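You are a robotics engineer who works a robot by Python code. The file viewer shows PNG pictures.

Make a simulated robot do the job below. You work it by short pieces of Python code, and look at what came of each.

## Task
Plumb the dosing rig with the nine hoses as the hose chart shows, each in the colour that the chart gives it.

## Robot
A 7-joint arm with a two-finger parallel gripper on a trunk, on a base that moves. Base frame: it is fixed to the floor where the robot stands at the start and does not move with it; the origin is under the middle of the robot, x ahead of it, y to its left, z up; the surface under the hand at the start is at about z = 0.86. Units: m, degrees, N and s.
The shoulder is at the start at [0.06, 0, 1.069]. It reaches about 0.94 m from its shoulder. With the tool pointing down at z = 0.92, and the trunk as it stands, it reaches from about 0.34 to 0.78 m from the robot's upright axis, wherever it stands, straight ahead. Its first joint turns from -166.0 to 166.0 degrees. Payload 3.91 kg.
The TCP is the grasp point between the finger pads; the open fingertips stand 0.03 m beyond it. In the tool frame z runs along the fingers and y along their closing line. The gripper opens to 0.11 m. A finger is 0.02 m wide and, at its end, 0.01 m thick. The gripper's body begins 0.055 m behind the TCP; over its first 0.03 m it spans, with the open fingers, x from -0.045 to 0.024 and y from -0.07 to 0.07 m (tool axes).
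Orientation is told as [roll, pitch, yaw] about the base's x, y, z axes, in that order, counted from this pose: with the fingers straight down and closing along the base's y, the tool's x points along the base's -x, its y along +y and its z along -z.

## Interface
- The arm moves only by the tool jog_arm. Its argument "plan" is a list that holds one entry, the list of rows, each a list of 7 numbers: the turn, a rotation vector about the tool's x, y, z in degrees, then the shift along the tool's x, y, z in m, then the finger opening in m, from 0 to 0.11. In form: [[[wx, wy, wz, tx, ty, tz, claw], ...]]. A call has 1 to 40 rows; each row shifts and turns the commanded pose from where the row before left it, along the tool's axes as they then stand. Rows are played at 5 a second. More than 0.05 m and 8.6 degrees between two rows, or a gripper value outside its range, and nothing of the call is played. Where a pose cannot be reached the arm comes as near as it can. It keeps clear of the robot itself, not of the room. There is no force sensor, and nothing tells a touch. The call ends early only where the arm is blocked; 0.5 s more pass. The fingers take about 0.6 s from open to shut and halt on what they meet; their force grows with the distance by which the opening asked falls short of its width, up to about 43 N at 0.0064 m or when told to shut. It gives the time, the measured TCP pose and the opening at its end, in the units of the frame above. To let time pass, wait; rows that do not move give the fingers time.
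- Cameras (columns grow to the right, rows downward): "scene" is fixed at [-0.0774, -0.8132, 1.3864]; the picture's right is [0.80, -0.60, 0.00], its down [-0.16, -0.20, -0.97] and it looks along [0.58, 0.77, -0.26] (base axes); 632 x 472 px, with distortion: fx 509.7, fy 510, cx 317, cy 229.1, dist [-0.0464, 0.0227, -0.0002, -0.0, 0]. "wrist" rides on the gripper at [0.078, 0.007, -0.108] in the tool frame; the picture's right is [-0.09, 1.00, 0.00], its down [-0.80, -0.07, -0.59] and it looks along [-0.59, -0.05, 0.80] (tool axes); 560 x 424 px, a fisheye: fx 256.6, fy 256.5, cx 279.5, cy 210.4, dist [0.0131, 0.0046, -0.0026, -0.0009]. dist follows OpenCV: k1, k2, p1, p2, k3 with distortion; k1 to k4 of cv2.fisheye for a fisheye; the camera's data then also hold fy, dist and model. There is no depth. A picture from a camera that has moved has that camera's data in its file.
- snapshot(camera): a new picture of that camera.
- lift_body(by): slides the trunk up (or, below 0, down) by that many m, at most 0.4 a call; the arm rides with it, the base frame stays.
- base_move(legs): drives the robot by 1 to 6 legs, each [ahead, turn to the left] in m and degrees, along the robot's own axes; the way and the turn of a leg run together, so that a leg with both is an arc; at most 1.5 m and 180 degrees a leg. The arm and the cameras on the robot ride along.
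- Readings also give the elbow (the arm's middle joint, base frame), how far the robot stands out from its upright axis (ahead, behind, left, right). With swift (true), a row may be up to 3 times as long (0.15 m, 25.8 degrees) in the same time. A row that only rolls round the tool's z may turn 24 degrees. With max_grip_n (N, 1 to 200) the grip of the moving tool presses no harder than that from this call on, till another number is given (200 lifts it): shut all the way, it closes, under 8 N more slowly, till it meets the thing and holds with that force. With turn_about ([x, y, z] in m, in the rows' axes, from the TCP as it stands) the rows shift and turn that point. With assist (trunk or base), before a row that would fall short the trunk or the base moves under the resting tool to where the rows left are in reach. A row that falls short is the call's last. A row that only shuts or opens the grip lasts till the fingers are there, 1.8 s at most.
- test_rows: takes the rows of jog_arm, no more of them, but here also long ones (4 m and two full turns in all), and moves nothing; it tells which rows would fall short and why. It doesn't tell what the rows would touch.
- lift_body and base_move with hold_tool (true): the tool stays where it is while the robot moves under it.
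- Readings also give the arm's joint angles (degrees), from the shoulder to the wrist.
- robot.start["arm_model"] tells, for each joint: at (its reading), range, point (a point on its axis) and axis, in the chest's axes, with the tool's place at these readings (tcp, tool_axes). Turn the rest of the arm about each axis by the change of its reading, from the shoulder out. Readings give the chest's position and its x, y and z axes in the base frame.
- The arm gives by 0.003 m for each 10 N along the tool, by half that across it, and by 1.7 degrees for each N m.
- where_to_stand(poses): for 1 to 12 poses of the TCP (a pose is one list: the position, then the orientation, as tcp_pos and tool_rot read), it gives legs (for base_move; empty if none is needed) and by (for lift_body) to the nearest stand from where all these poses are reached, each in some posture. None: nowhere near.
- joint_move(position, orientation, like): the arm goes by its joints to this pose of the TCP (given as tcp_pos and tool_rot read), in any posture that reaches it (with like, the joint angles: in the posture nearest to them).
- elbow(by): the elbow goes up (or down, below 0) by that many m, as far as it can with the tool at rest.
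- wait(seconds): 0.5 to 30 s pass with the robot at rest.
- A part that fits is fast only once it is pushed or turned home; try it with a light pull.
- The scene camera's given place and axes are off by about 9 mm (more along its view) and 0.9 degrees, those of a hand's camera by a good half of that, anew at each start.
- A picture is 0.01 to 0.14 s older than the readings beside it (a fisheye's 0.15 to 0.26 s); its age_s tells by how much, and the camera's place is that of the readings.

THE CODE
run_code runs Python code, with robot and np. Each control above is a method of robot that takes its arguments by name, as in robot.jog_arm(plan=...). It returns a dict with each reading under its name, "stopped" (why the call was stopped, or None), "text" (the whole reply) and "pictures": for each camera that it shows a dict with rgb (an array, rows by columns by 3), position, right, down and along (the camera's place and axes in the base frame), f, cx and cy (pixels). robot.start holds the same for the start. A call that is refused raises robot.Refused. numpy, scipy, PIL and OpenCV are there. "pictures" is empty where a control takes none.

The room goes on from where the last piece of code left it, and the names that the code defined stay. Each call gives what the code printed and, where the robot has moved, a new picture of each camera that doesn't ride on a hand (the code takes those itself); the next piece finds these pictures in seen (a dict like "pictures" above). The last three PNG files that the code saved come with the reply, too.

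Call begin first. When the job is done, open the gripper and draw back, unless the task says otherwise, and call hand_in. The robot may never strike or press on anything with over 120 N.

Request:
begin()

```text
The code runs in /workdir/runs/start0.
t: 0.0
tcp_pos: [0.4076, -0.0418, 1.4227]
tool_rot: [-0.1, -0.1, -0.1]
finger_gap: 0.11
joint angles: [-4.3, 1.7, -15.7, 64.4, 1.3, 114.0, -10.9]
elbow: [0.1074, -0.0058, 1.4492]
trunk travel left (down, up): [-0.514, 0.096]
robot x, y, heading: [-0.001, 0.001, -0.0]
stands out: [0.455, 0.25, 0.266, 0.258]
chest position: [0.0004, 0.0163, 1.0713]
chest axes: [[1.0, 0.0, -0.0003], [0.0, 0.9999, -0.0147], [0.0003, 0.0147, 0.9999]]
at 0 s; pictures: scene
```

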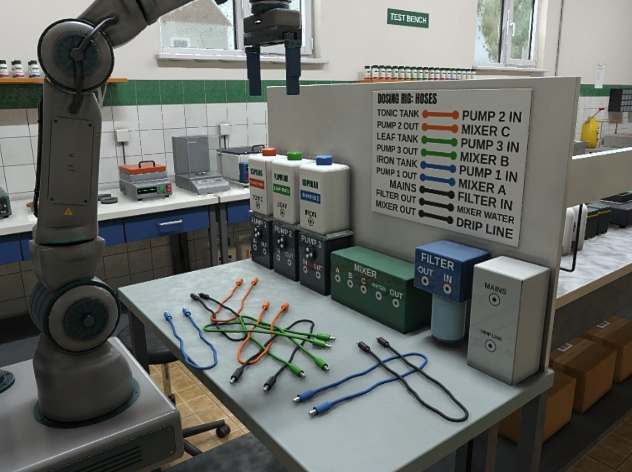

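```python
from PIL import Image
import cv2, json
print(robot.start.keys())
print(robot.start['arm_model'])
print(robot.start['text'])
r=robot.snapshot(camera='wrist')
print(r['text'])
p=r['pictures']['wrist']
print({k:v for k,v in p.items() if k!='rgb'})
Image.fromarray(p['rgb']).resize((1120,848),Image.LANCZOS).save('w.png')
s=robot.start['pictures']['scene']
print({k:v for k,v in s.items() if k!='rgb'})
Image.fromarray(s['rgb']).resize((632*3,472*3),Image.LANCZOS).save('s.png')
```

```text
dict_keys(['stopped', 'text', 't', 'tcp_pos', 'tool_rot', 'finger_gap', 'joint angles', 'elbow', 'trunk travel left (down, up)', 'robot x, y, heading', 'stands out', 'chest position', 'chest axes', 'pictures', 'arm_model'])
{'at': [-4.27, 1.72, -15.74, 64.39, 1.34, 113.95, -10.91], 'range': [[-164.0, 164.0], [-84.0, 118.0], [-147.0, 147.0], [2.0, 147.0], [-164.0, 164.0], [-115.0, 115.0], [-172.0, 172.0]], 'point': [[0.0597, -0.0134, -0.162], [0.0596, -0.0157, -0.002], [0.063, -0.0171, 0.112], [0.1079, -0.028, 0.3766], [0.1933, -0.0458, 0.4564], [0.4065, -0.0897, 0.5525], [0.4067, -0.0878, 0.4825]], 'axis': [[0.0003, 0.0147, -0.9999], [-0.0744, 0.9971, 0.0147], [0.0296, -0.0125, 0.9995], [0.1988, 0.98, 0.0064], [0.8961, -0.1844, 0.4037], [0.1895, 0.9815, 0.0277], [0.0029, 0.0276, -0.9996]], 'slides': [False, False, False, False, False, False, False], 'tcp': [0.4071, -0.084, 0.3476], 'tool_axes': [[-1.0, 0.0003, -0.0029], [0.0002, 0.9996, 0.0276], [0.0029, 0.0276, -0.9996]]}
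t: 0.0
tcp_pos: [0.4076, -0.0418, 1.4227]
tool_rot: [-0.1, -0.1, -0.1]
finger_gap: 0.11
joint angles: [-4.3, 1.7, -15.7, 64.4, 1.3, 114.0, -10.9]
elbow: [0.1074, -0.0058, 1.4492]
trunk travel left (down, up): [-0.514, 0.096]
robot x, y, heading: [-0.001, 0.001, -0.0]
stands out: [0.455, 0.25, 0.266, 0.258]
chest position: [0.0004, 0.0163, 1.0713]
chest axes: [[1.0, 0.0, -0.0003], [0.0, 0.9999, -0.0147], [0.0003, 0.0147, 0.9999]]
taken
{'position': array([ 0.3305, -0.0346,  1.5313]), 'right': array([ 0.0905,  0.9959, -0.0011]), 'down': array([ 0.7998, -0.072 ,  0.5958]), 'along': array([ 0.5934, -0.0548, -0.8031]), 'f': 256.6, 'cx': 279.5, 'cy': 210.4, 'fy': 256.5, 'dist': array([ 0.0131,  0.0046, -0.0026, -0.0009]), 'model': 'fisheye', 'age_s': 0.215}
{'position': array([-0.0774, -0.8132,  1.3864]), 'right': array([ 0.7965, -0.6046,  0.    ]), 'down': array([-0.1552, -0.2045, -0.9665]), 'along': array([ 0.5843,  0.7698, -0.2567]), 'f': 509.7, 'cx': 317.0, 'cy': 229.1, 'fy': 510.0, 'dist': array([-0.0464,  0.0227, -0.0002, -0.    ,  0.    ]), 'model': 'radial', 'age_s': 0.045}
at 0 s; pictures: w.png, s.png
```

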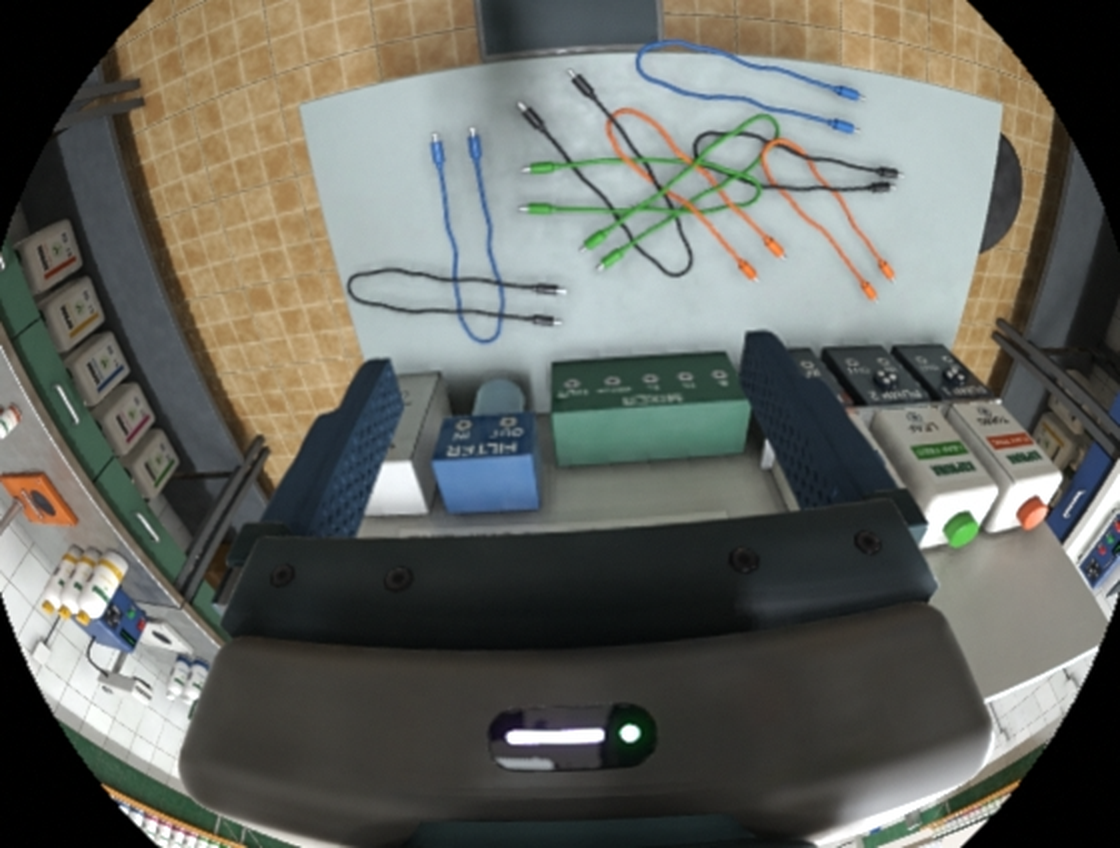

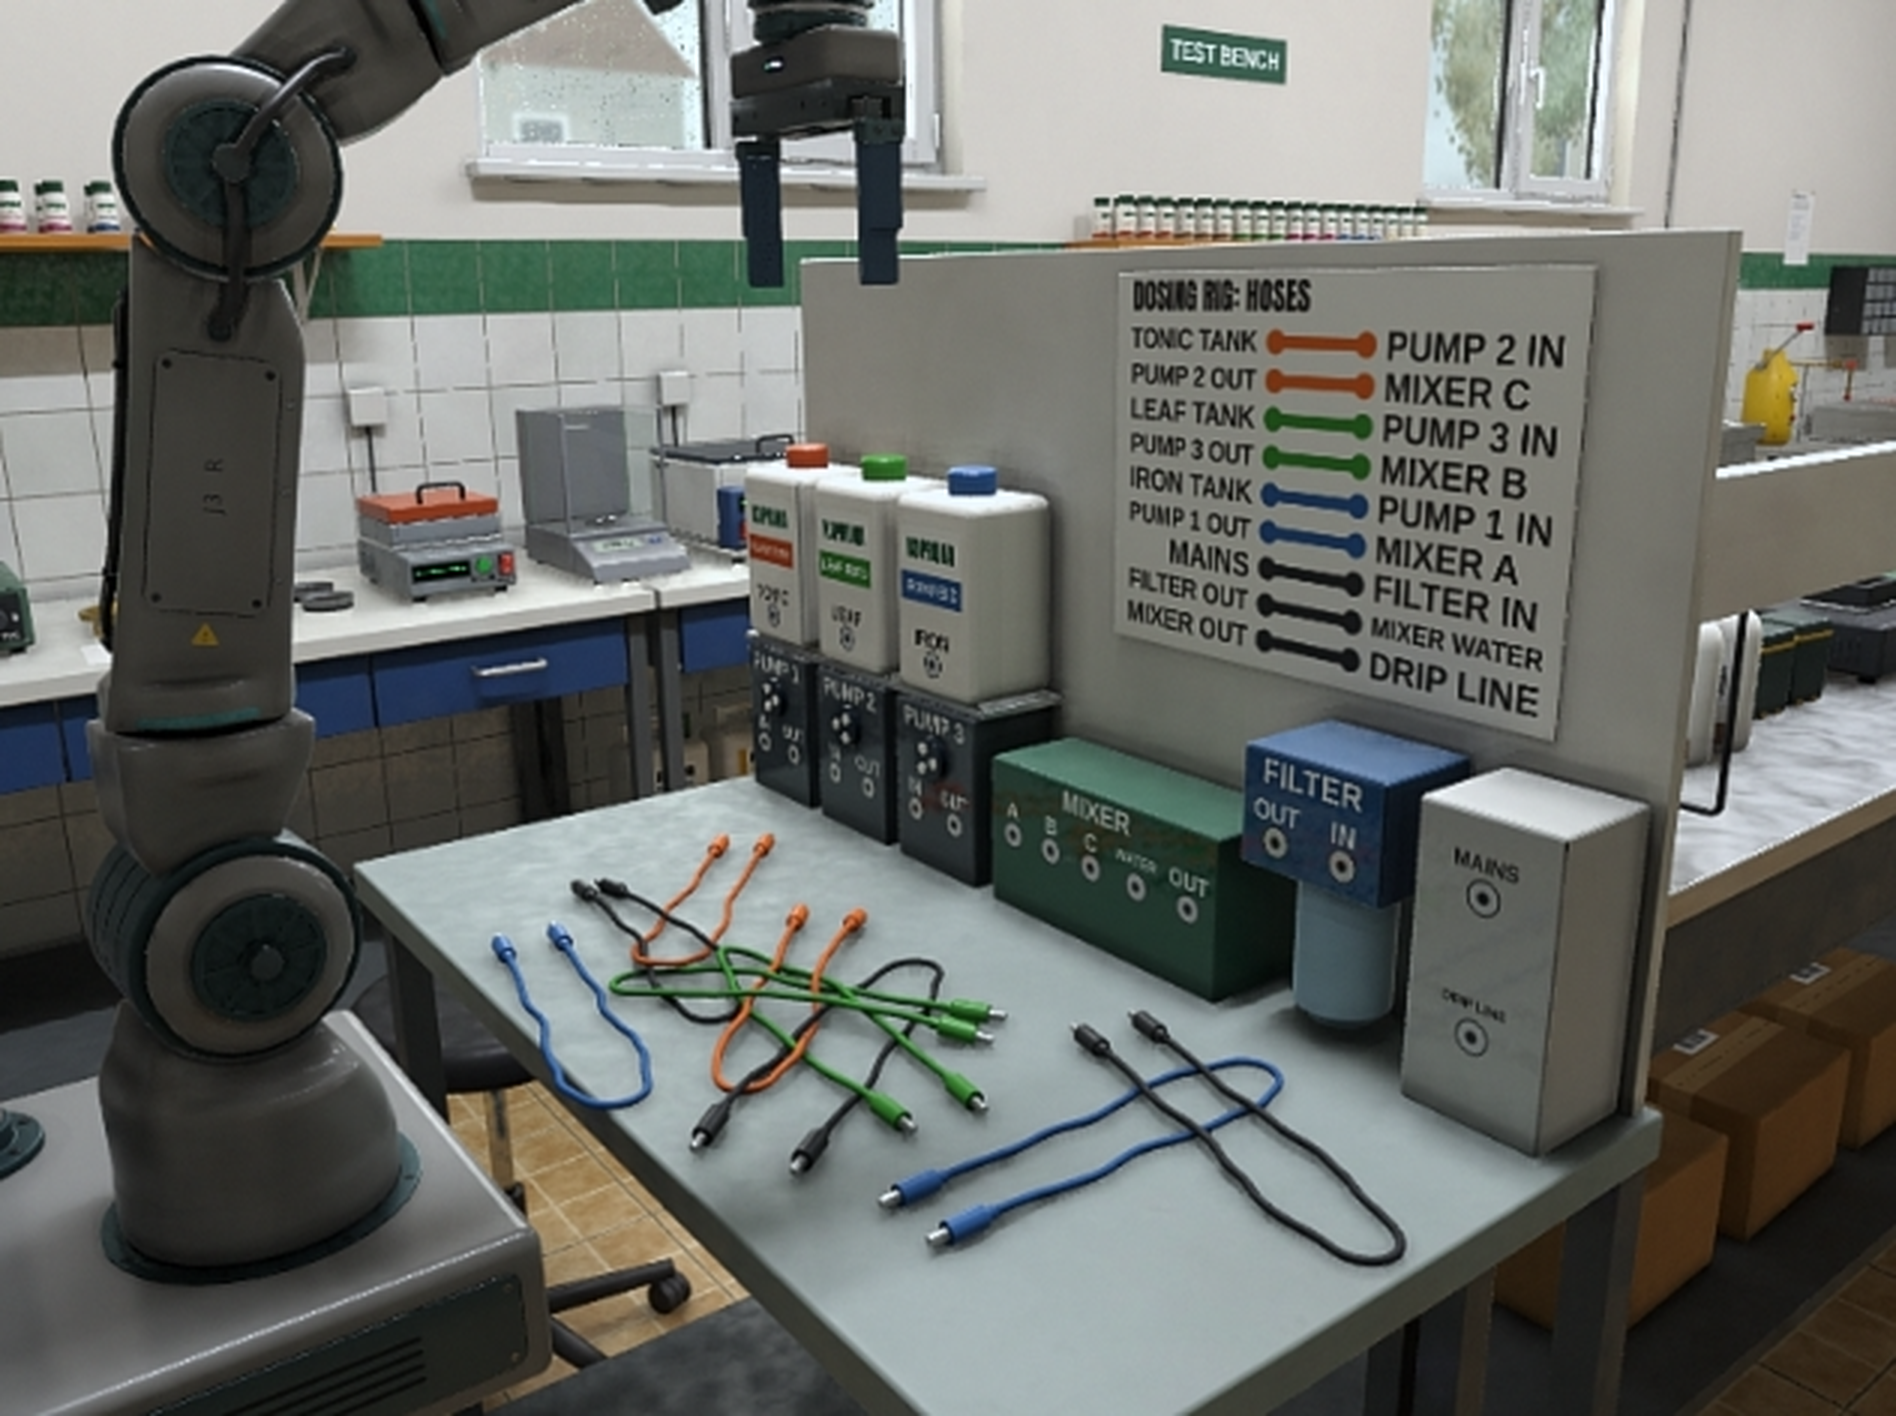

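```python
src = r'''
import numpy as np, cv2
from PIL import Image, ImageDraw
from scipy.spatial.transform import Rotation as Rot
R0=np.diag([-1.,1,-1])
def rpy2R(rpy): return Rot.from_euler('xyz',rpy,degrees=True).as_matrix()@R0
def R2rpy(R): return Rot.from_matrix(R@R0.T).as_euler('xyz',degrees=True)
def unit(v): v=np.array(v,float); return v/np.linalg.norm(v)
def camR(p): return np.array([p['right'],p['down'],p['along']]).T
def Kmat(p): return np.array([[p['f'],0,p['cx']],[0,p['fy'],p['cy']],[0,0,1.]])
def rays_cam(p,uv):
    uv=np.array(uv,float).reshape(-1,2)
    if p['model']=='fisheye':
        x=(uv[:,0]-p['cx'])/p['f']; y=(uv[:,1]-p['cy'])/p['fy']
        td=np.hypot(x,y); th=td.copy(); k=p['dist']
        for i in range(10):
            th=td/(1+k[0]*th**2+k[1]*th**4+k[2]*th**6+k[3]*th**8)
        s=np.sin(th)/np.maximum(td,1e-9)
        return np.c_[x*s,y*s,np.cos(th)]
    n=cv2.undistortPoints(uv.reshape(-1,1,2),Kmat(p),np.array(p['dist'])).reshape(-1,2)
    d=np.c_[n,np.ones(len(n))]
    return d/np.linalg.norm(d,axis=1)[:,None]
def rays(p,uv): return rays_cam(p,uv)@camR(p).T
def proj_cam(p,c):
    c=np.array(c,float).reshape(-1,3)
    if p['model']=='fisheye':
        r=np.hypot(c[:,0],c[:,1]); th=np.arctan2(r,c[:,2]); k=p['dist']
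        td=th*(1+k[0]*th**2+k[1]*th**4+k[2]*th**6+k[3]*th**8)
        s=td/np.maximum(r,1e-12)
        return np.c_[p['cx']+p['f']*c[:,0]*s,p['cy']+p['fy']*c[:,1]*s]
    x=c[:,0]/c[:,2]; y=c[:,1]/c[:,2]; k=p['dist']; r2=x*x+y*y
    g=1+k[0]*r2+k[1]*r2*r2+k[4]*r2**3
    xd=x*g+2*k[2]*x*y+k[3]*(r2+2*x*x); yd=y*g+k[2]*(r2+2*y*y)+2*k[3]*x*y
    return np.c_[p['cx']+p['f']*xd,p['cy']+p['fy']*yd]
def proj(p,X):
    X=np.array(X,float).reshape(-1,3)
    return proj_cam(p,(X-p['position'])@camR(p))
def onplane(p,uv,val,ax=2):
    d=rays(p,uv); t=(val-p['position'][ax])/d[:,ax]
    return p['position']+d*t[:,None]
def tri(obs):
    A=np.zeros((3,3)); b=np.zeros(3)
    for p,uv in obs:
        d=rays(p,uv)[0]; M=np.eye(3)-np.outer(d,d); A+=M; b+=M@p['position']
    X=np.linalg.solve(A,b)
    return X,[np.round(proj(p,X)[0]-np.array(uv),1).tolist() for p,uv in obs]
def resample(p,X):
    sh=X.shape[:2]
    uv=proj(p,X.reshape(-1,3)).astype(np.float32).reshape(sh[0],sh[1],2)
    return cv2.remap(p['rgb'],uv[...,0],uv[...,1],cv2.INTER_CUBIC)
def topview(p,x0,x1,y0,y1,z,res=0.001,grid=0.05,name=None):
    # up = +x, left = +y
    xs=np.arange(x1,x0,-res); ys=np.arange(y1,y0,-res)
    Y,X=np.meshgrid(ys,xs)
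    im=resample(p,np.dstack([X,Y,np.full_like(X,z)]))
    im=np.ascontiguousarray(im)
    if grid:
        gx=np.arange(np.ceil(x0/grid),x1/grid+1e-6)*grid; gy=np.arange(np.ceil(y0/grid),y1/grid+1e-6)*grid
        for x in gx:
            v=int(round((x1-x)/res)); cv2.putText(im,'%.2f'%x,(2,v+4),0,0.42,(255,0,0),1,cv2.LINE_AA)
            for y in gy:
                u=int(round((y1-y)/res)); cv2.drawMarker(im,(u,v),(255,0,0),cv2.MARKER_CROSS,5,1)
        for y in gy:
            u=int(round((y1-y)/res)); cv2.putText(im,'%.2f'%y,(u-16,12),0,0.42,(255,0,0),1,cv2.LINE_AA)
    if name: Image.fromarray(im).save(name)
    return im
def frontview(p,y0,y1,z0,z1,x,res=0.001,grid=0.05,name=None):
    zs=np.arange(z1,z0,-res); ys=np.arange(y1,y0,-res)
    Y,Z=np.meshgrid(ys,zs)
    im=np.ascontiguousarray(resample(p,np.dstack([np.full_like(Y,x),Y,Z])))
    if grid:
        gz=np.arange(np.ceil(z0/grid),z1/grid+1e-6)*grid; gy=np.arange(np.ceil(y0/grid),y1/grid+1e-6)*grid
        for z in gz:
            v=int(round((z1-z)/res)); cv2.putText(im,'%.2f'%z,(2,v+4),0,0.42,(255,0,0),1,cv2.LINE_AA)
            for y in gy:
                u=int(round((y1-y)/res)); cv2.drawMarker(im,(u,v),(255,0,0),cv2.MARKER_CROSS,5,1)
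        for y in gy:
            u=int(round((y1-y)/res)); cv2.putText(im,'%.2f'%y,(u-16,12),0,0.42,(255,0,0),1,cv2.LINE_AA)
    if name: Image.fromarray(im).save(name)
    return im
def crop(p,u0,v0,u1,v1,k=4,name=None,ticks=10,marks=None):
    rgb=p['rgb'] if isinstance(p,dict) else p
    im=cv2.resize(rgb[v0:v1,u0:u1],None,fx=k,fy=k,interpolation=cv2.INTER_CUBIC)
    im=np.ascontiguousarray(im)
    if ticks:
        for u in range(-(-u0//ticks)*ticks,u1,ticks):
            x=int((u-u0+.5)*k); cv2.line(im,(x,0),(x,6),(255,0,0),1)
            if u%(ticks*2)==0: cv2.putText(im,str(u),(x-12,18),0,0.4,(255,0,0),1,cv2.LINE_AA)
        for v in range(-(-v0//ticks)*ticks,v1,ticks):
            y=int((v-v0+.5)*k); cv2.line(im,(0,y),(6,y),(255,0,0),1)
            if v%(ticks*2)==0: cv2.putText(im,str(v),(8,y+4),0,0.4,(255,0,0),1,cv2.LINE_AA)
    if marks is not None:
        for m in marks:
            cv2.drawMarker(im,(int(round((m[0]-u0+.5)*k-.5)),int(round((m[1]-v0+.5)*k-.5))),(255,0,255),cv2.MARKER_CROSS,9,1)
    if name: Image.fromarray(im).save(name)
    return im
'''
open('h1.py','w').write(src); exec(src)
np.set_printoptions(precision=4,suppress=True,linewidth=160)
W0=p; S0=s
topview(W0,0.15,0.8,-0.6,0.6,0.865,res=0.0008,name='t.png')
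print(tri([(W0,(720/2,375/2)),(S0,(1013/3,834/3))]))
print(tri([(W0,(572/2,384/2)),(S0,(1187/3,909/3))]))
print(tri([(W0,(302/2,105/2)),(S0,(1000/3,1500/3))]))
print(tri([(W0,(1001/2,103/2)),(S0,(355/3,866/3))]))
print(tri([(W0,(562/2,291/2)),(S0,(1075/3,1028/3))]))
```

```text
(array([0.7265, 0.161 , 0.917 ]), [[-0.6, 1.0], [-1.2, 0.4]])
(array([ 0.7229, -0.0539,  0.9196]), [[-0.5, 1.0], [-1.2, 0.6]])
(array([ 0.2849, -0.3723,  0.852 ]), [[-0.1, 0.1], [-0.3, 0.1]])
(array([0.2946, 0.6567, 0.8371]), [[-1.4, 1.5], [-2.5, -0.9]])
(array([ 0.6062, -0.0577,  0.8576]), [[-0.5, 1.1], [-1.4, 0.5]])
at 0 s; pictures: t.png
```

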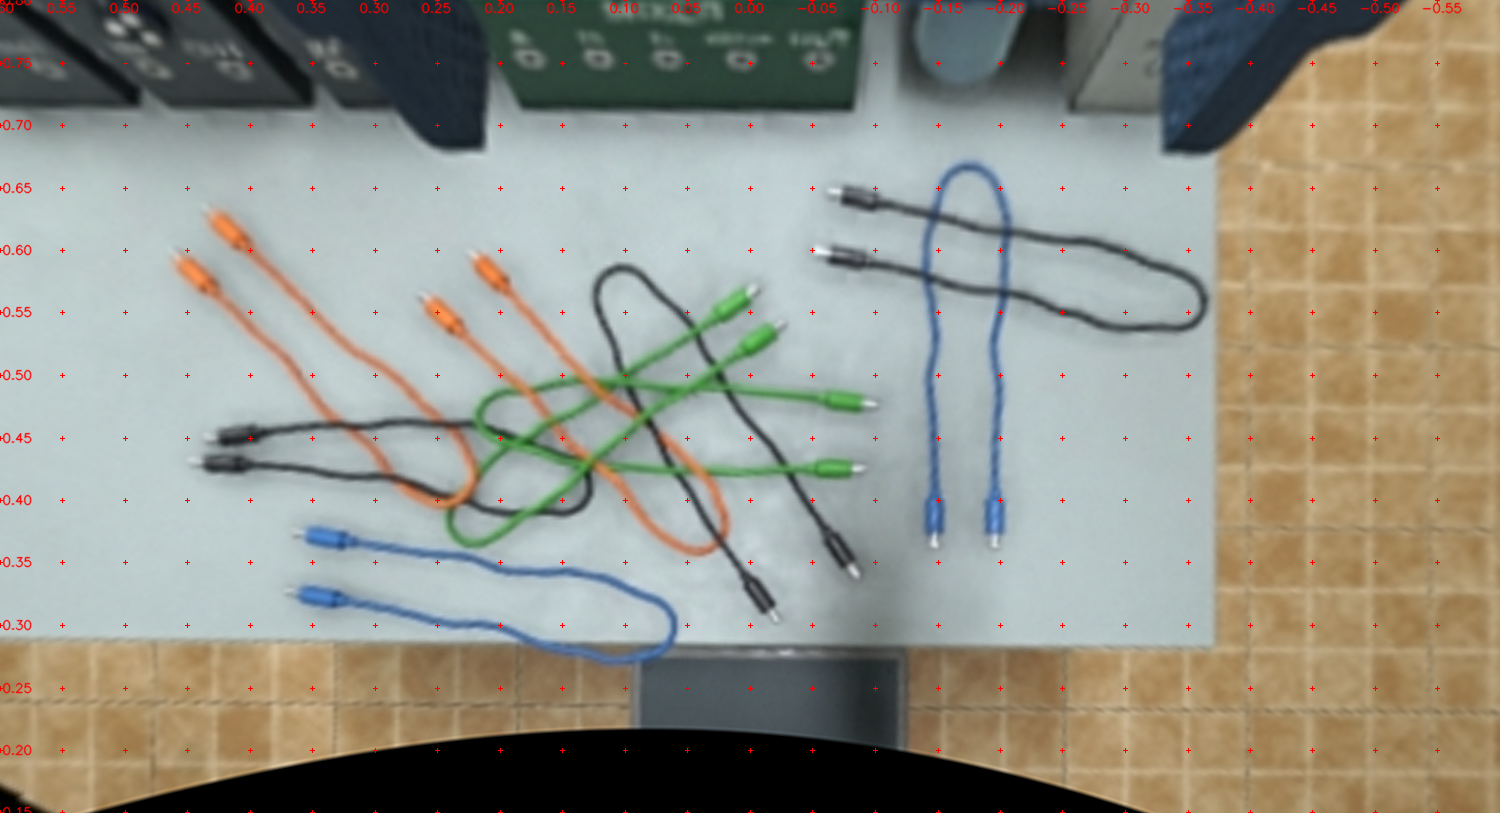

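```python
src2 = r'''
ST={'r':robot.start,'gap':0.11,'cmd':None}
PICS=[]
def upd(r):
    if 'tcp_pos' in r: ST['r']=r
    return r
def pose():
    r=ST['r']; return np.array(r['tcp_pos'],float),rpy2R(r['tool_rot'])
def show(r=None):
    r=r or ST['r']
    print('t',r['t'],'tcp',r['tcp_pos'],'rot',r['tool_rot'],'gap',r['finger_gap'],'q',r['joint angles'],'elb',r['elbow'],'base',r['robot x, y, heading'],'trunk',r['trunk travel left (down, up)'],'STOP' if r['stopped'] else '',r['stopped'] or '')
def mkrows(P0,Ra,wps,gap,step=0.035,astep=7.0):
    rows=[]
    for P1,Rb in wps:
        P1=np.array(P1,float)
        rv=Rot.from_matrix(Ra.T@Rb).as_rotvec()
        n=int(max(1,np.ceil(np.linalg.norm(P1-P0)/step-1e-6),np.ceil(np.degrees(np.linalg.norm(rv))/astep-1e-6)))
        Rc=Ra
        for i in range(n):
            d=Rc.T@((P1-P0)/n)
            rows.append([float(x) for x in list(np.degrees(rv/n))+list(d)+[gap]])
            Rc=Rc@Rot.from_rotvec(rv/n).as_matrix()
        P0,Ra=P1,Rb
    return rows
def play(rows,**kw):
    for i in range(0,len(rows),40):
        r=upd(robot.jog_arm(plan=[rows[i:i+40]],**kw))
        if r['stopped']: break
    return r
def snap(cam='wrist',keep=True):
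    r=robot.snapshot(camera=cam); p=dict(r['pictures'][cam])
    p['tcp'],p['R']=pose(); p['gap']=ST['r']['finger_gap']; p['cam']=cam
    p['pos0']=p['position'].copy(); p['camR0']=camR(p).copy()
    if keep: PICS.append(p)
    return p
def big(p,name='w.png',k=2):
    Image.fromarray(p['rgb']).resize((p['rgb'].shape[1]*k,p['rgb'].shape[0]*k),Image.BICUBIC).save(name)
'''
open('h2.py','w').write(src2); exec(src2)
P,R=pose()
rows=mkrows(P,R,[((0.50,0.05,1.12),rpy2R([0,-35,0]))],0.11)
print(robot.test_rows(plan=[rows])['text'])
r=play(rows); print(r['text'])
w=snap(); big(w); print(w['position'],camR(w))
```

```text
every row is in reach
t: 3.2
tcp_pos: [0.4998, 0.0472, 1.1183]
tool_rot: [-0.3, -35.2, 0.1]
finger_gap: 0.11
joint angles: [-9.3, -3.9, -3.8, 128.2, -8.5, 20.8, 12.7]
elbow: [0.0719, -0.0015, 1.4509]
joints allow a turn about the tool's z of: [160.0, -190.0]
trunk travel left (down, up): [-0.514, 0.096]
robot x, y, heading: [-0.001, 0.001, -0.0]
stands out: [0.525, 0.25, 0.266, 0.258]
chest position: [0.0003, 0.0162, 1.0713]
chest axes: [[1.0, 0.0, -0.0003], [0.0, 0.9999, -0.0147], [0.0003, 0.0147, 0.9999]]
[0.3735 0.0536 1.1633] [[ 0.0732  0.3106  0.9477]
 [ 0.9963 -0.0658 -0.0554]
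 [ 0.0452  0.9482 -0.3143]]
at 3 s; pictures: scene, w.png
```

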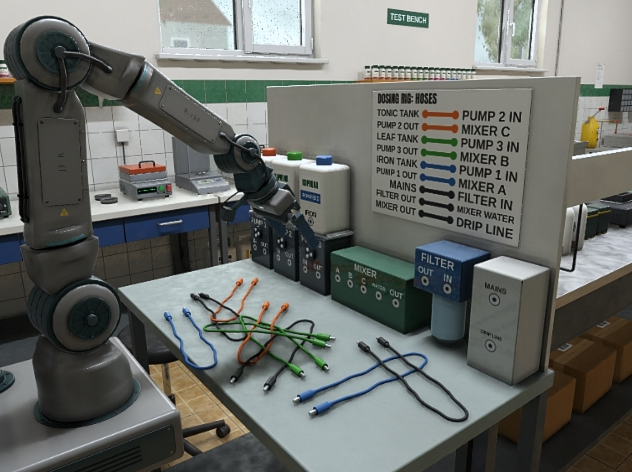

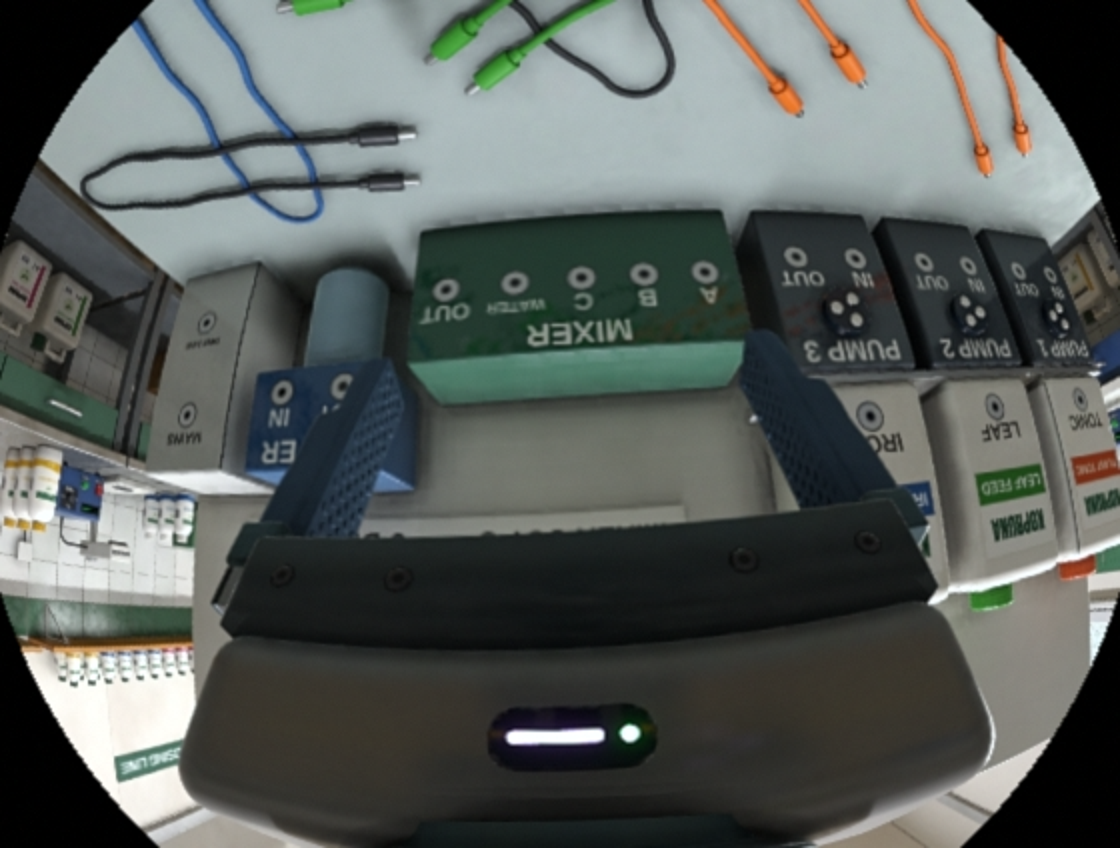

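```python
src3 = r'''
def goto(P1,R1=None,gap=None,via=(),step=0.035,astep=7.0,fix=1,tol=0.0006,atol=0.25,test=True,**kw):
    P,R=pose()
    if R1 is None: R1=R
    R1=np.array(R1,float)
    if R1.shape==(3,): R1=rpy2R(R1)
    if gap is not None: ST['gap']=gap
    wps=[(np.array(a,float),(rpy2R(b) if np.array(b).shape==(3,) else b)) for a,b in via]+[(np.array(P1,float),R1)]
    rows=mkrows(P,R,wps,ST['gap'],step,astep)
    if test:
        t=robot.test_rows(plan=[rows[:40]])['text']
        if 'every row is in reach' not in t: raise RuntimeError('unreachable: '+t)
    r=play(rows,**kw)
    if r['stopped']: raise RuntimeError('stopped: '+r['text'])
    for i in range(fix):
        P,R=pose()
        e=np.linalg.norm(P-P1); a=np.degrees(Rot.from_matrix(R.T@R1).magnitude())
        if e<tol and a<atol: break
        if e>0.015 or a>4: raise RuntimeError('far off: %s %s '%(e,a)+r['text'])
        r=play(mkrows(P,R,[(np.array(P1,float),R1)],ST['gap']),**kw)
    return r
'''
open('h3.py','w').write(src3); exec(src3)
SURV=[w]
for P1,o in [((0.56,-0.05,1.0),(0,-35,0)),((0.58,-0.22,1.05),(0,-40,0)),((0.58,-0.25,1.10),(15,-25,-15)),((0.55,-0.1,1.08),(-20,-30,-10)),((0.60,0.08,1.0),(0,-30,0))]:
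    r=goto(P1,o); show(); robot.wait(seconds=0.5); SURV.append(snap())
Image.fromarray(np.vstack([np.hstack([q['rgb'] for q in SURV[:3]]),np.hstack([q['rgb'] for q in SURV[3:6]])])).save('m.png')
```

```text
t 5.7 tcp [0.5549, -0.0413, 1.0052] rot [0.0, -35.5, 0.4] gap 0.11 q [23.8, 15.3, 17.8, 128.0, 17.5, 2.1, -25.5] elb [0.189, -0.0465, 1.4245] base [-0.001, 0.001, -0.0] trunk [-0.514, 0.096]  
t 9.3 tcp [0.5805, -0.2202, 1.0492] rot [0.0, -39.9, 0.0] gap 0.11 q [66.2, 23.2, 43.4, 114.8, 16.5, 12.4, -45.4] elb [0.1539, -0.1488, 1.4102] base [-0.001, 0.001, -0.0] trunk [-0.514, 0.096]  
t 12.2 tcp [0.5798, -0.2509, 1.1002] rot [15.2, -25.2, -14.8] gap 0.11 q [55.3, 22.9, 27.1, 96.7, 17.2, 44.0, -31.0] elb [0.1757, -0.1356, 1.4065] base [-0.001, 0.001, -0.0] trunk [-0.514, 0.096]  
t 16.1 tcp [0.5507, -0.0993, 1.0808] rot [-19.7, -29.8, -10.2] gap 0.11 q [3.7, 9.3, 1.8, 119.2, -47.3, 33.3, 49.9] elb [0.1611, -0.005, 1.441] base [-0.001, 0.001, -0.0] trunk [-0.514, 0.096]  
t 19.6 tcp [0.6018, 0.0775, 0.9997] rot [0.3, -30.1, -0.1] gap 0.11 q [4.9, 22.1, 16.4, 115.9, -38.6, 15.8, 43.7] elb [0.2334, -0.0034, 1.4103] base [-0.001, 0.001, -0.0] trunk [-0.514, 0.096]
at 20 s; pictures: scene, m.png
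```

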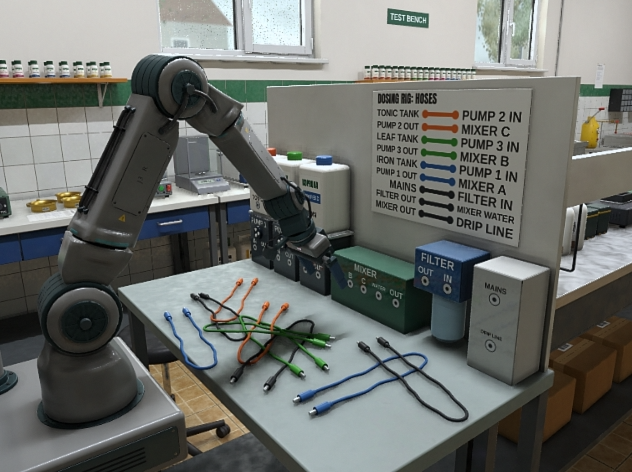

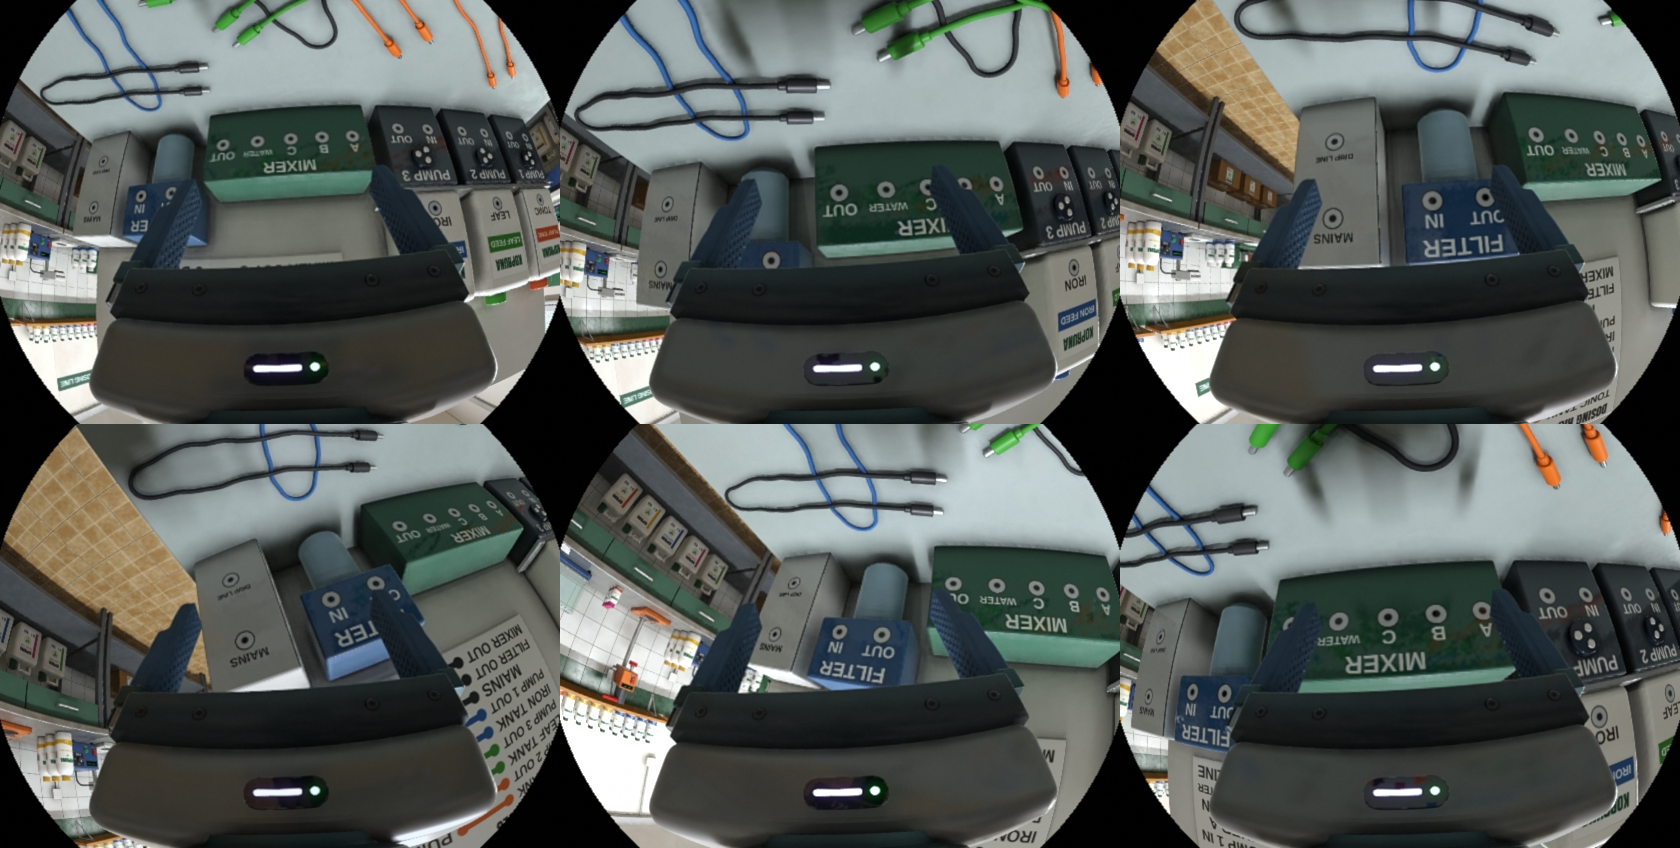

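```python
for i in range(2):
    upd(robot.wait(seconds=0.5)); show()
for i in range(2):
    play([[0,0,0,0,0,0,0.11]]); show()
r=goto((0.60,0.08,1.0),(0,-30,0),fix=0); show()
upd(robot.wait(seconds=0.5)); show()
r=goto((0.60,0.08,1.05),(0,-30,0),fix=0); show()
upd(robot.wait(seconds=0.5)); show()
r=goto((0.60,0.20,1.05),(0,-30,0),fix=0); show()
upd(robot.wait(seconds=0.5)); show()
play([[0,0,0,0,0,0,0.11]]); show()
```

```text
t 20.6 tcp [0.6028, 0.0762, 0.9994] rot [0.4, -29.9, -0.1] gap 0.11 q [4.8, 22.0, 16.3, 116.0, -38.7, 15.7, 43.8] elb [0.2348, -0.0057, 1.4089] base [-0.001, 0.001, -0.0] trunk [-0.514, 0.096]  
t 21.2 tcp [0.6021, 0.0766, 0.9997] rot [0.4, -29.9, -0.1] gap 0.11 q [4.3, 21.7, 16.0, 116.2, -39.0, 15.8, 44.3] elb [0.2365, -0.002, 1.409] base [-0.001, 0.001, -0.0] trunk [-0.514, 0.096]  
t 22.2 tcp [0.6, 0.0791, 1.0001] rot [0.3, -30.0, -0.1] gap 0.11 q [2.6, 21.1, 15.0, 116.7, -39.7, 15.9, 45.8] elb [0.2305, 0.0012, 1.4103] base [-0.001, 0.001, -0.0] trunk [-0.514, 0.096]  
t 23.1 tcp [0.6027, 0.0779, 1.0] rot [0.3, -30.0, 0.0] gap 0.11 q [4.3, 21.9, 16.0, 116.1, -38.9, 15.7, 44.2] elb [0.2348, -0.0011, 1.4089] base [-0.001, 0.001, -0.0] trunk [-0.514, 0.096]  
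t 24.3 tcp [0.5994, 0.0794, 0.9998] rot [0.4, -30.0, -0.1] gap 0.11 q [3.0, 21.3, 15.2, 116.8, -39.4, 15.6, 45.4] elb [0.2309, 0.001, 1.41] base [-0.001, 0.001, -0.0] trunk [-0.514, 0.096]  
t 24.8 tcp [0.5994, 0.0792, 0.9999] rot [0.4, -30.0, -0.1] gap 0.11 q [2.7, 21.1, 15.0, 116.9, -39.6, 15.6, 45.7] elb [0.2308, 0.0042, 1.4119] base [-0.001, 0.001, -0.0] trunk [-0.514, 0.096]  
t 26.5 tcp [0.5998, 0.0801, 1.0488] rot [-0.6, -30.0, 0.4] gap 0.11 q [11.1, 18.3, 23.0, 112.8, -30.0, 22.8, 33.9] elb [0.2121, -0.0166, 1.4156] base [-0.001, 0.001, -0.0] trunk [-0.514, 0.096]  
t 27.0 tcp [0.6012, 0.0785, 1.0485] rot [-0.6, -30.0, 0.3] gap 0.11 q [11.0, 18.2, 22.9, 112.8, -30.2, 22.8, 34.2] elb [0.2114, -0.0103, 1.4183] base [-0.001, 0.001, -0.0] trunk [-0.514, 0.096]  
t 29.1 tcp [0.5972, 0.2034, 1.053] rot [0.3, -30.0, -0.1] gap 0.11 q [-6.5, 21.8, 20.5, 106.3, -38.9, 30.1, 54.3] elb [0.2305, 0.0351, 1.4109] base [-0.001, 0.001, -0.0] trunk [-0.514, 0.096]  
t 29.6 tcp [0.5973, 0.203, 1.0529] rot [0.2, -30.0, 0.0] gap 0.11 q [-6.5, 21.8, 20.6, 106.3, -38.9, 30.1, 54.2] elb [0.2305, 0.0351, 1.4109] base [-0.001, 0.001, -0.0] trunk [-0.514, 0.096]  
t 30.6 tcp [0.5974, 0.2027, 1.0511] rot [0.2, -30.0, 0.0] gap 0.11 q [-6.3, 21.9, 20.5, 106.2, -38.8, 30.0, 53.9] elb [0.2331, 0.0317, 1.4084] base [-0.001, 0.001, -0.0] trunk [-0.514, 0.096]
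at 31 s; pictures: scene
```

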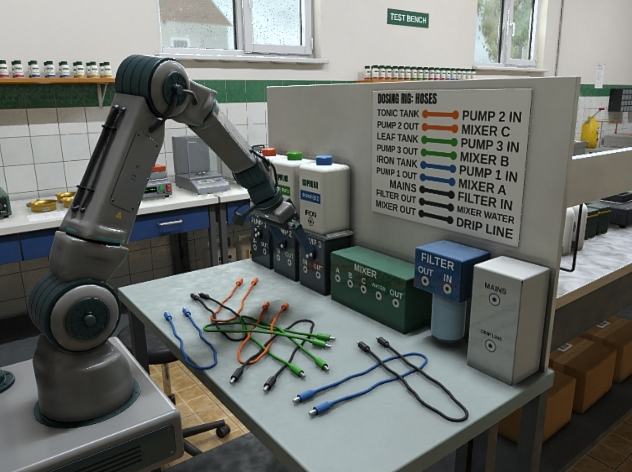

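```python
for i in range(4):
    upd(robot.wait(seconds=0.5)); show()
print('lower')
r=upd(robot.lift_body(by=-0.15,hold_tool=True)); print(r['text'])
for i in range(4):
    upd(robot.wait(seconds=0.5)); show()
for i in range(3):
    play([[0,0,0,0,0,0,0.11]]); show()
```

```text
t 31.1 tcp [0.5973, 0.2028, 1.0511] rot [0.2, -30.0, 0.0] gap 0.11 q [-6.3, 22.0, 20.5, 106.2, -38.8, 30.0, 53.9] elb [0.2331, 0.0317, 1.4084] base [-0.001, 0.001, -0.0] trunk [-0.514, 0.096]  
t 31.6 tcp [0.5973, 0.2028, 1.0511] rot [0.2, -30.0, 0.0] gap 0.11 q [-6.3, 22.0, 20.5, 106.2, -38.8, 30.0, 53.9] elb [0.2331, 0.0317, 1.4084] base [-0.001, 0.001, -0.0] trunk [-0.514, 0.096]  
t 32.1 tcp [0.5973, 0.2028, 1.0512] rot [0.2, -30.0, 0.0] gap 0.11 q [-6.3, 21.9, 20.5, 106.2, -38.8, 30.0, 53.9] elb [0.2331, 0.0317, 1.4084] base [-0.001, 0.001, -0.0] trunk [-0.514, 0.096]  
t 32.7 tcp [0.5973, 0.2028, 1.0511] rot [0.2, -30.0, 0.0] gap 0.11 q [-6.3, 21.9, 20.5, 106.2, -38.8, 30.0, 53.9] elb [0.2331, 0.0317, 1.4084] base [-0.001, 0.001, -0.0] trunk [-0.514, 0.096]  
lower
t: 35.5
tcp_pos: [0.5985, 0.2014, 1.0519]
tool_rot: [0.3, -30.0, 0.0]
finger_gap: 0.11
joint angles: [-0.4, 14.7, 27.8, 91.0, -24.4, 50.2, 37.4]
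elbow: [0.1879, 0.0191, 1.278]
trunk travel left (down, up): [-0.364, 0.246]
robot x, y, heading: [-0.001, 0.001, -0.0]
stands out: [0.622, 0.25, 0.273, 0.258]
chest position: [0.0004, 0.0136, 0.9218]
chest axes: [[1.0, 0.0, -0.0003], [0.0, 0.9999, -0.0147], [0.0003, 0.0147, 0.9999]]
t 36.0 tcp [0.5986, 0.201, 1.0514] rot [0.2, -30.0, 0.0] gap 0.11 q [-0.3, 14.7, 27.8, 91.0, -24.4, 50.2, 37.4] elb [0.1879, 0.0191, 1.278] base [-0.001, 0.001, -0.0] trunk [-0.364, 0.246]  
t 36.5 tcp [0.5986, 0.201, 1.0515] rot [0.2, -30.0, -0.1] gap 0.11 q [-0.3, 14.7, 27.8, 91.0, -24.4, 50.1, 37.4] elb [0.1879, 0.0191, 1.278] base [-0.001, 0.001, -0.0] trunk [-0.364, 0.246]  
t 37.0 tcp [0.5986, 0.201, 1.0514] rot [0.2, -30.0, -0.1] gap 0.11 q [-0.3, 14.7, 27.8, 91.1, -24.4, 50.1, 37.4] elb [0.1879, 0.0191, 1.278] base [-0.001, 0.001, -0.0] trunk [-0.364, 0.246]  
t 37.5 tcp [0.5986, 0.201, 1.0514] rot [0.2, -30.0, -0.1] gap 0.11 q [-0.3, 14.7, 27.8, 91.1, -24.4, 50.1, 37.4] elb [0.1879, 0.0191, 1.278] base [-0.001, 0.001, -0.0] trunk [-0.364, 0.246]  
t 37.7 tcp [0.5986, 0.201, 1.0514] rot [0.2, -30.0, -0.1] gap 0.11 q [-0.3, 14.7, 27.8, 91.1, -24.4, 50.1, 37.4] elb [0.1879, 0.0191, 1.278] base [-0.001, 0.001, -0.0] trunk [-0.364, 0.246]  
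t 38.0 tcp [0.5986, 0.201, 1.0514] rot [0.2, -30.0, -0.1] gap 0.11 q [-0.3, 14.7, 27.8, 91.1, -24.4, 50.1, 37.4] elb [0.1879, 0.0191, 1.278] base [-0.001, 0.001, -0.0] trunk [-0.364, 0.246]  
t 38.3 tcp [0.5985, 0.2016, 1.0514] rot [0.2, -30.0, -0.1] gap 0.11 q [-0.3, 14.7, 27.8, 91.1, -24.4, 50.1, 37.4] elb [0.1879, 0.0191, 1.278] base [-0.001, 0.001, -0.0] trunk [-0.364, 0.246]
at 38 s; pictures: scene
```

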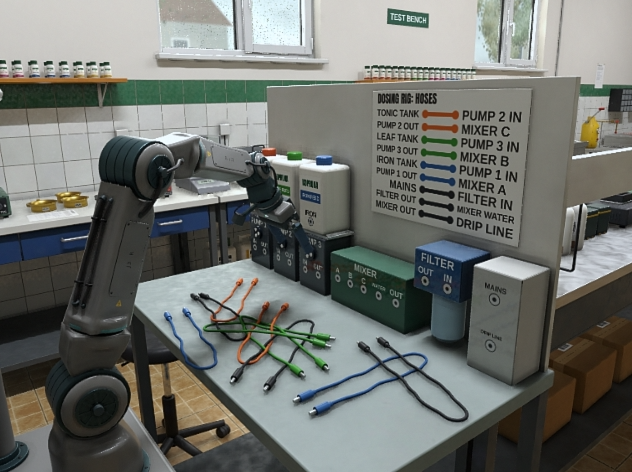

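```python
def settle(n=4):
    for i in range(n):
        P,R=pose(); upd(robot.wait(seconds=0.5)); P2,R2=pose()
        if np.linalg.norm(P-P2)<0.0003: break
def look(P1,o,**kw):
    goto(P1,o,fix=0,**kw); settle(); show(); return snap()
SURV=[]
for P1,o in [((0.60,0.30,1.0),(0,-35,0)),((0.60,0.45,1.0),(0,-35,5)),((0.58,0.48,1.12),(-15,-40,-10)),((0.58,0.33,1.14),(20,-45,15)),((0.52,0.25,1.08),(0,-45,25)),((0.52,0.1,1.05),(25,-30,10)),((0.60,0.05,0.99),(0,-35,0)),((0.60,-0.2,1.02),(0,-40,0)),((0.52,-0.05,1.08),(-20,-40,-25))]:
    SURV.append(look(P1,o))
Image.fromarray(np.vstack([np.hstack([q['rgb'] for q in SURV[i:i+3]]) for i in (0,3,6)])).save('m.png')
```

```text
t 40.6 tcp [0.5991, 0.2996, 1.0004] rot [-0.2, -35.0, -0.1] gap 0.11 q [-16.1, 21.8, 23.7, 90.8, -40.7, 45.8, 59.6] elb [0.2226, 0.0612, 1.2601] base [-0.001, 0.001, -0.0] trunk [-0.364, 0.246]  
t 43.1 tcp [0.5997, 0.4513, 0.9994] rot [0.2, -35.1, 4.8] gap 0.11 q [-31.5, 36.3, 23.8, 67.6, -44.4, 57.1, 60.9] elb [0.2668, 0.1448, 1.2032] base [-0.001, 0.001, -0.0] trunk [-0.364, 0.246]  
Traceback (most recent call last):
  File "code7", line 10, in <module>
    SURV.append(look(P1,o))
                ~~~~^^^^^^
  File "code7", line 7, in look
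    goto(P1,o,fix=0,**kw); settle(); show(); return snap()
    ~~~~^^^^^^^^^^^^^^^^^
RuntimeError: unreachable: would fall short: row 3, 4 (row 3: the arm is stretched; short by 0.004 m and 1.0 degrees; the last pose is in reach with the trunk moved by 0.1 m; with assist the robot looks for a place from which the rows are in reach)
at 43 s; pictures: scene
```

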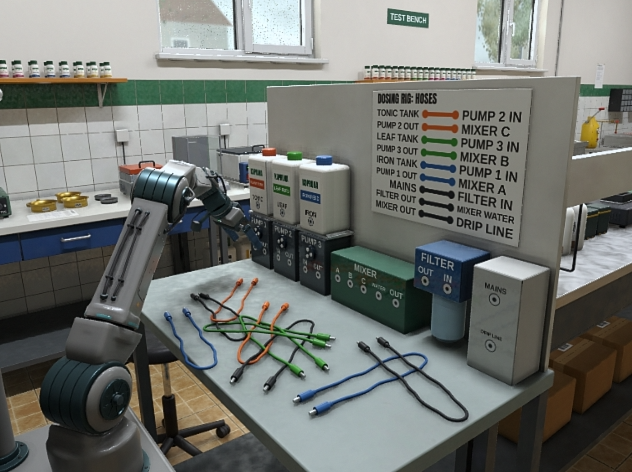

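```python
for P1,o in [((0.58,0.43,1.10),(0,-45,10)),((0.58,0.33,1.14),(20,-45,15)),((0.52,0.25,1.08),(0,-45,25)),((0.52,0.1,1.05),(25,-30,10)),((0.60,0.05,0.99),(0,-35,0)),((0.60,-0.2,1.02),(0,-40,0)),((0.52,-0.05,1.08),(-20,-40,-25))]:
    SURV.append(look(P1,o))
Image.fromarray(np.vstack([np.hstack([q['rgb'] for q in SURV[i:i+3]]) for i in (0,3,6)])).save('m.png')
```

```text
t 44.7 tcp [0.5804, 0.4298, 1.101] rot [-0.1, -44.9, 10.4] gap 0.11 q [-28.6, 25.4, 26.0, 72.6, -47.2, 53.8, 57.3] elb [0.2207, 0.1091, 1.2484] base [-0.001, 0.001, -0.0] trunk [-0.364, 0.246]  
t 47.6 tcp [0.58, 0.3288, 1.1392] rot [20.0, -45.1, 15.0] gap 0.11 q [12.5, 14.0, 48.8, 87.6, -2.5, 34.5, 9.1] elb [0.1798, 0.0014, 1.2837] base [-0.001, 0.001, -0.0] trunk [-0.364, 0.246]  
t 50.7 tcp [0.5198, 0.2527, 1.0804] rot [-0.2, -45.0, 25.0] gap 0.11 q [16.3, -2.4, 42.8, 110.0, 0.8, 26.4, 2.1] elb [0.0799, 0.0219, 1.2999] base [-0.001, 0.001, -0.0] trunk [-0.364, 0.246]  
t 53.4 tcp [0.5196, 0.1003, 1.0492] rot [25.5, -30.0, 10.3] gap 0.11 q [25.6, 0.9, 22.7, 110.2, 41.2, 53.2, -40.7] elb [0.1031, -0.0036, 1.2973] base [-0.001, 0.001, -0.0] trunk [-0.364, 0.246]  
t 56.0 tcp [0.5997, 0.0477, 0.9902] rot [-0.1, -35.1, -0.1] gap 0.11 q [11.6, 9.5, 17.6, 109.3, -11.3, 27.0, 13.7] elb [0.1562, -0.0061, 1.2893] base [-0.001, 0.001, -0.0] trunk [-0.364, 0.246]  
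t 59.1 tcp [0.6015, -0.2023, 1.0203] rot [0.1, -39.5, -0.1] gap 0.11 q [48.3, 12.2, 24.7, 102.1, 21.6, 31.7, -40.5] elb [0.1486, -0.0728, 1.2838] base [-0.001, 0.001, -0.0] trunk [-0.364, 0.246]  
t 62.4 tcp [0.5175, -0.0475, 1.0774] rot [-20.2, -40.5, -25.0] gap 0.11 q [15.0, -0.6, 22.6, 109.2, -46.2, 57.2, 61.6] elb [0.0934, 0.0075, 1.3013] base [-0.001, 0.001, -0.0] trunk [-0.364, 0.246]
at 62 s; pictures: scene, m.png
```

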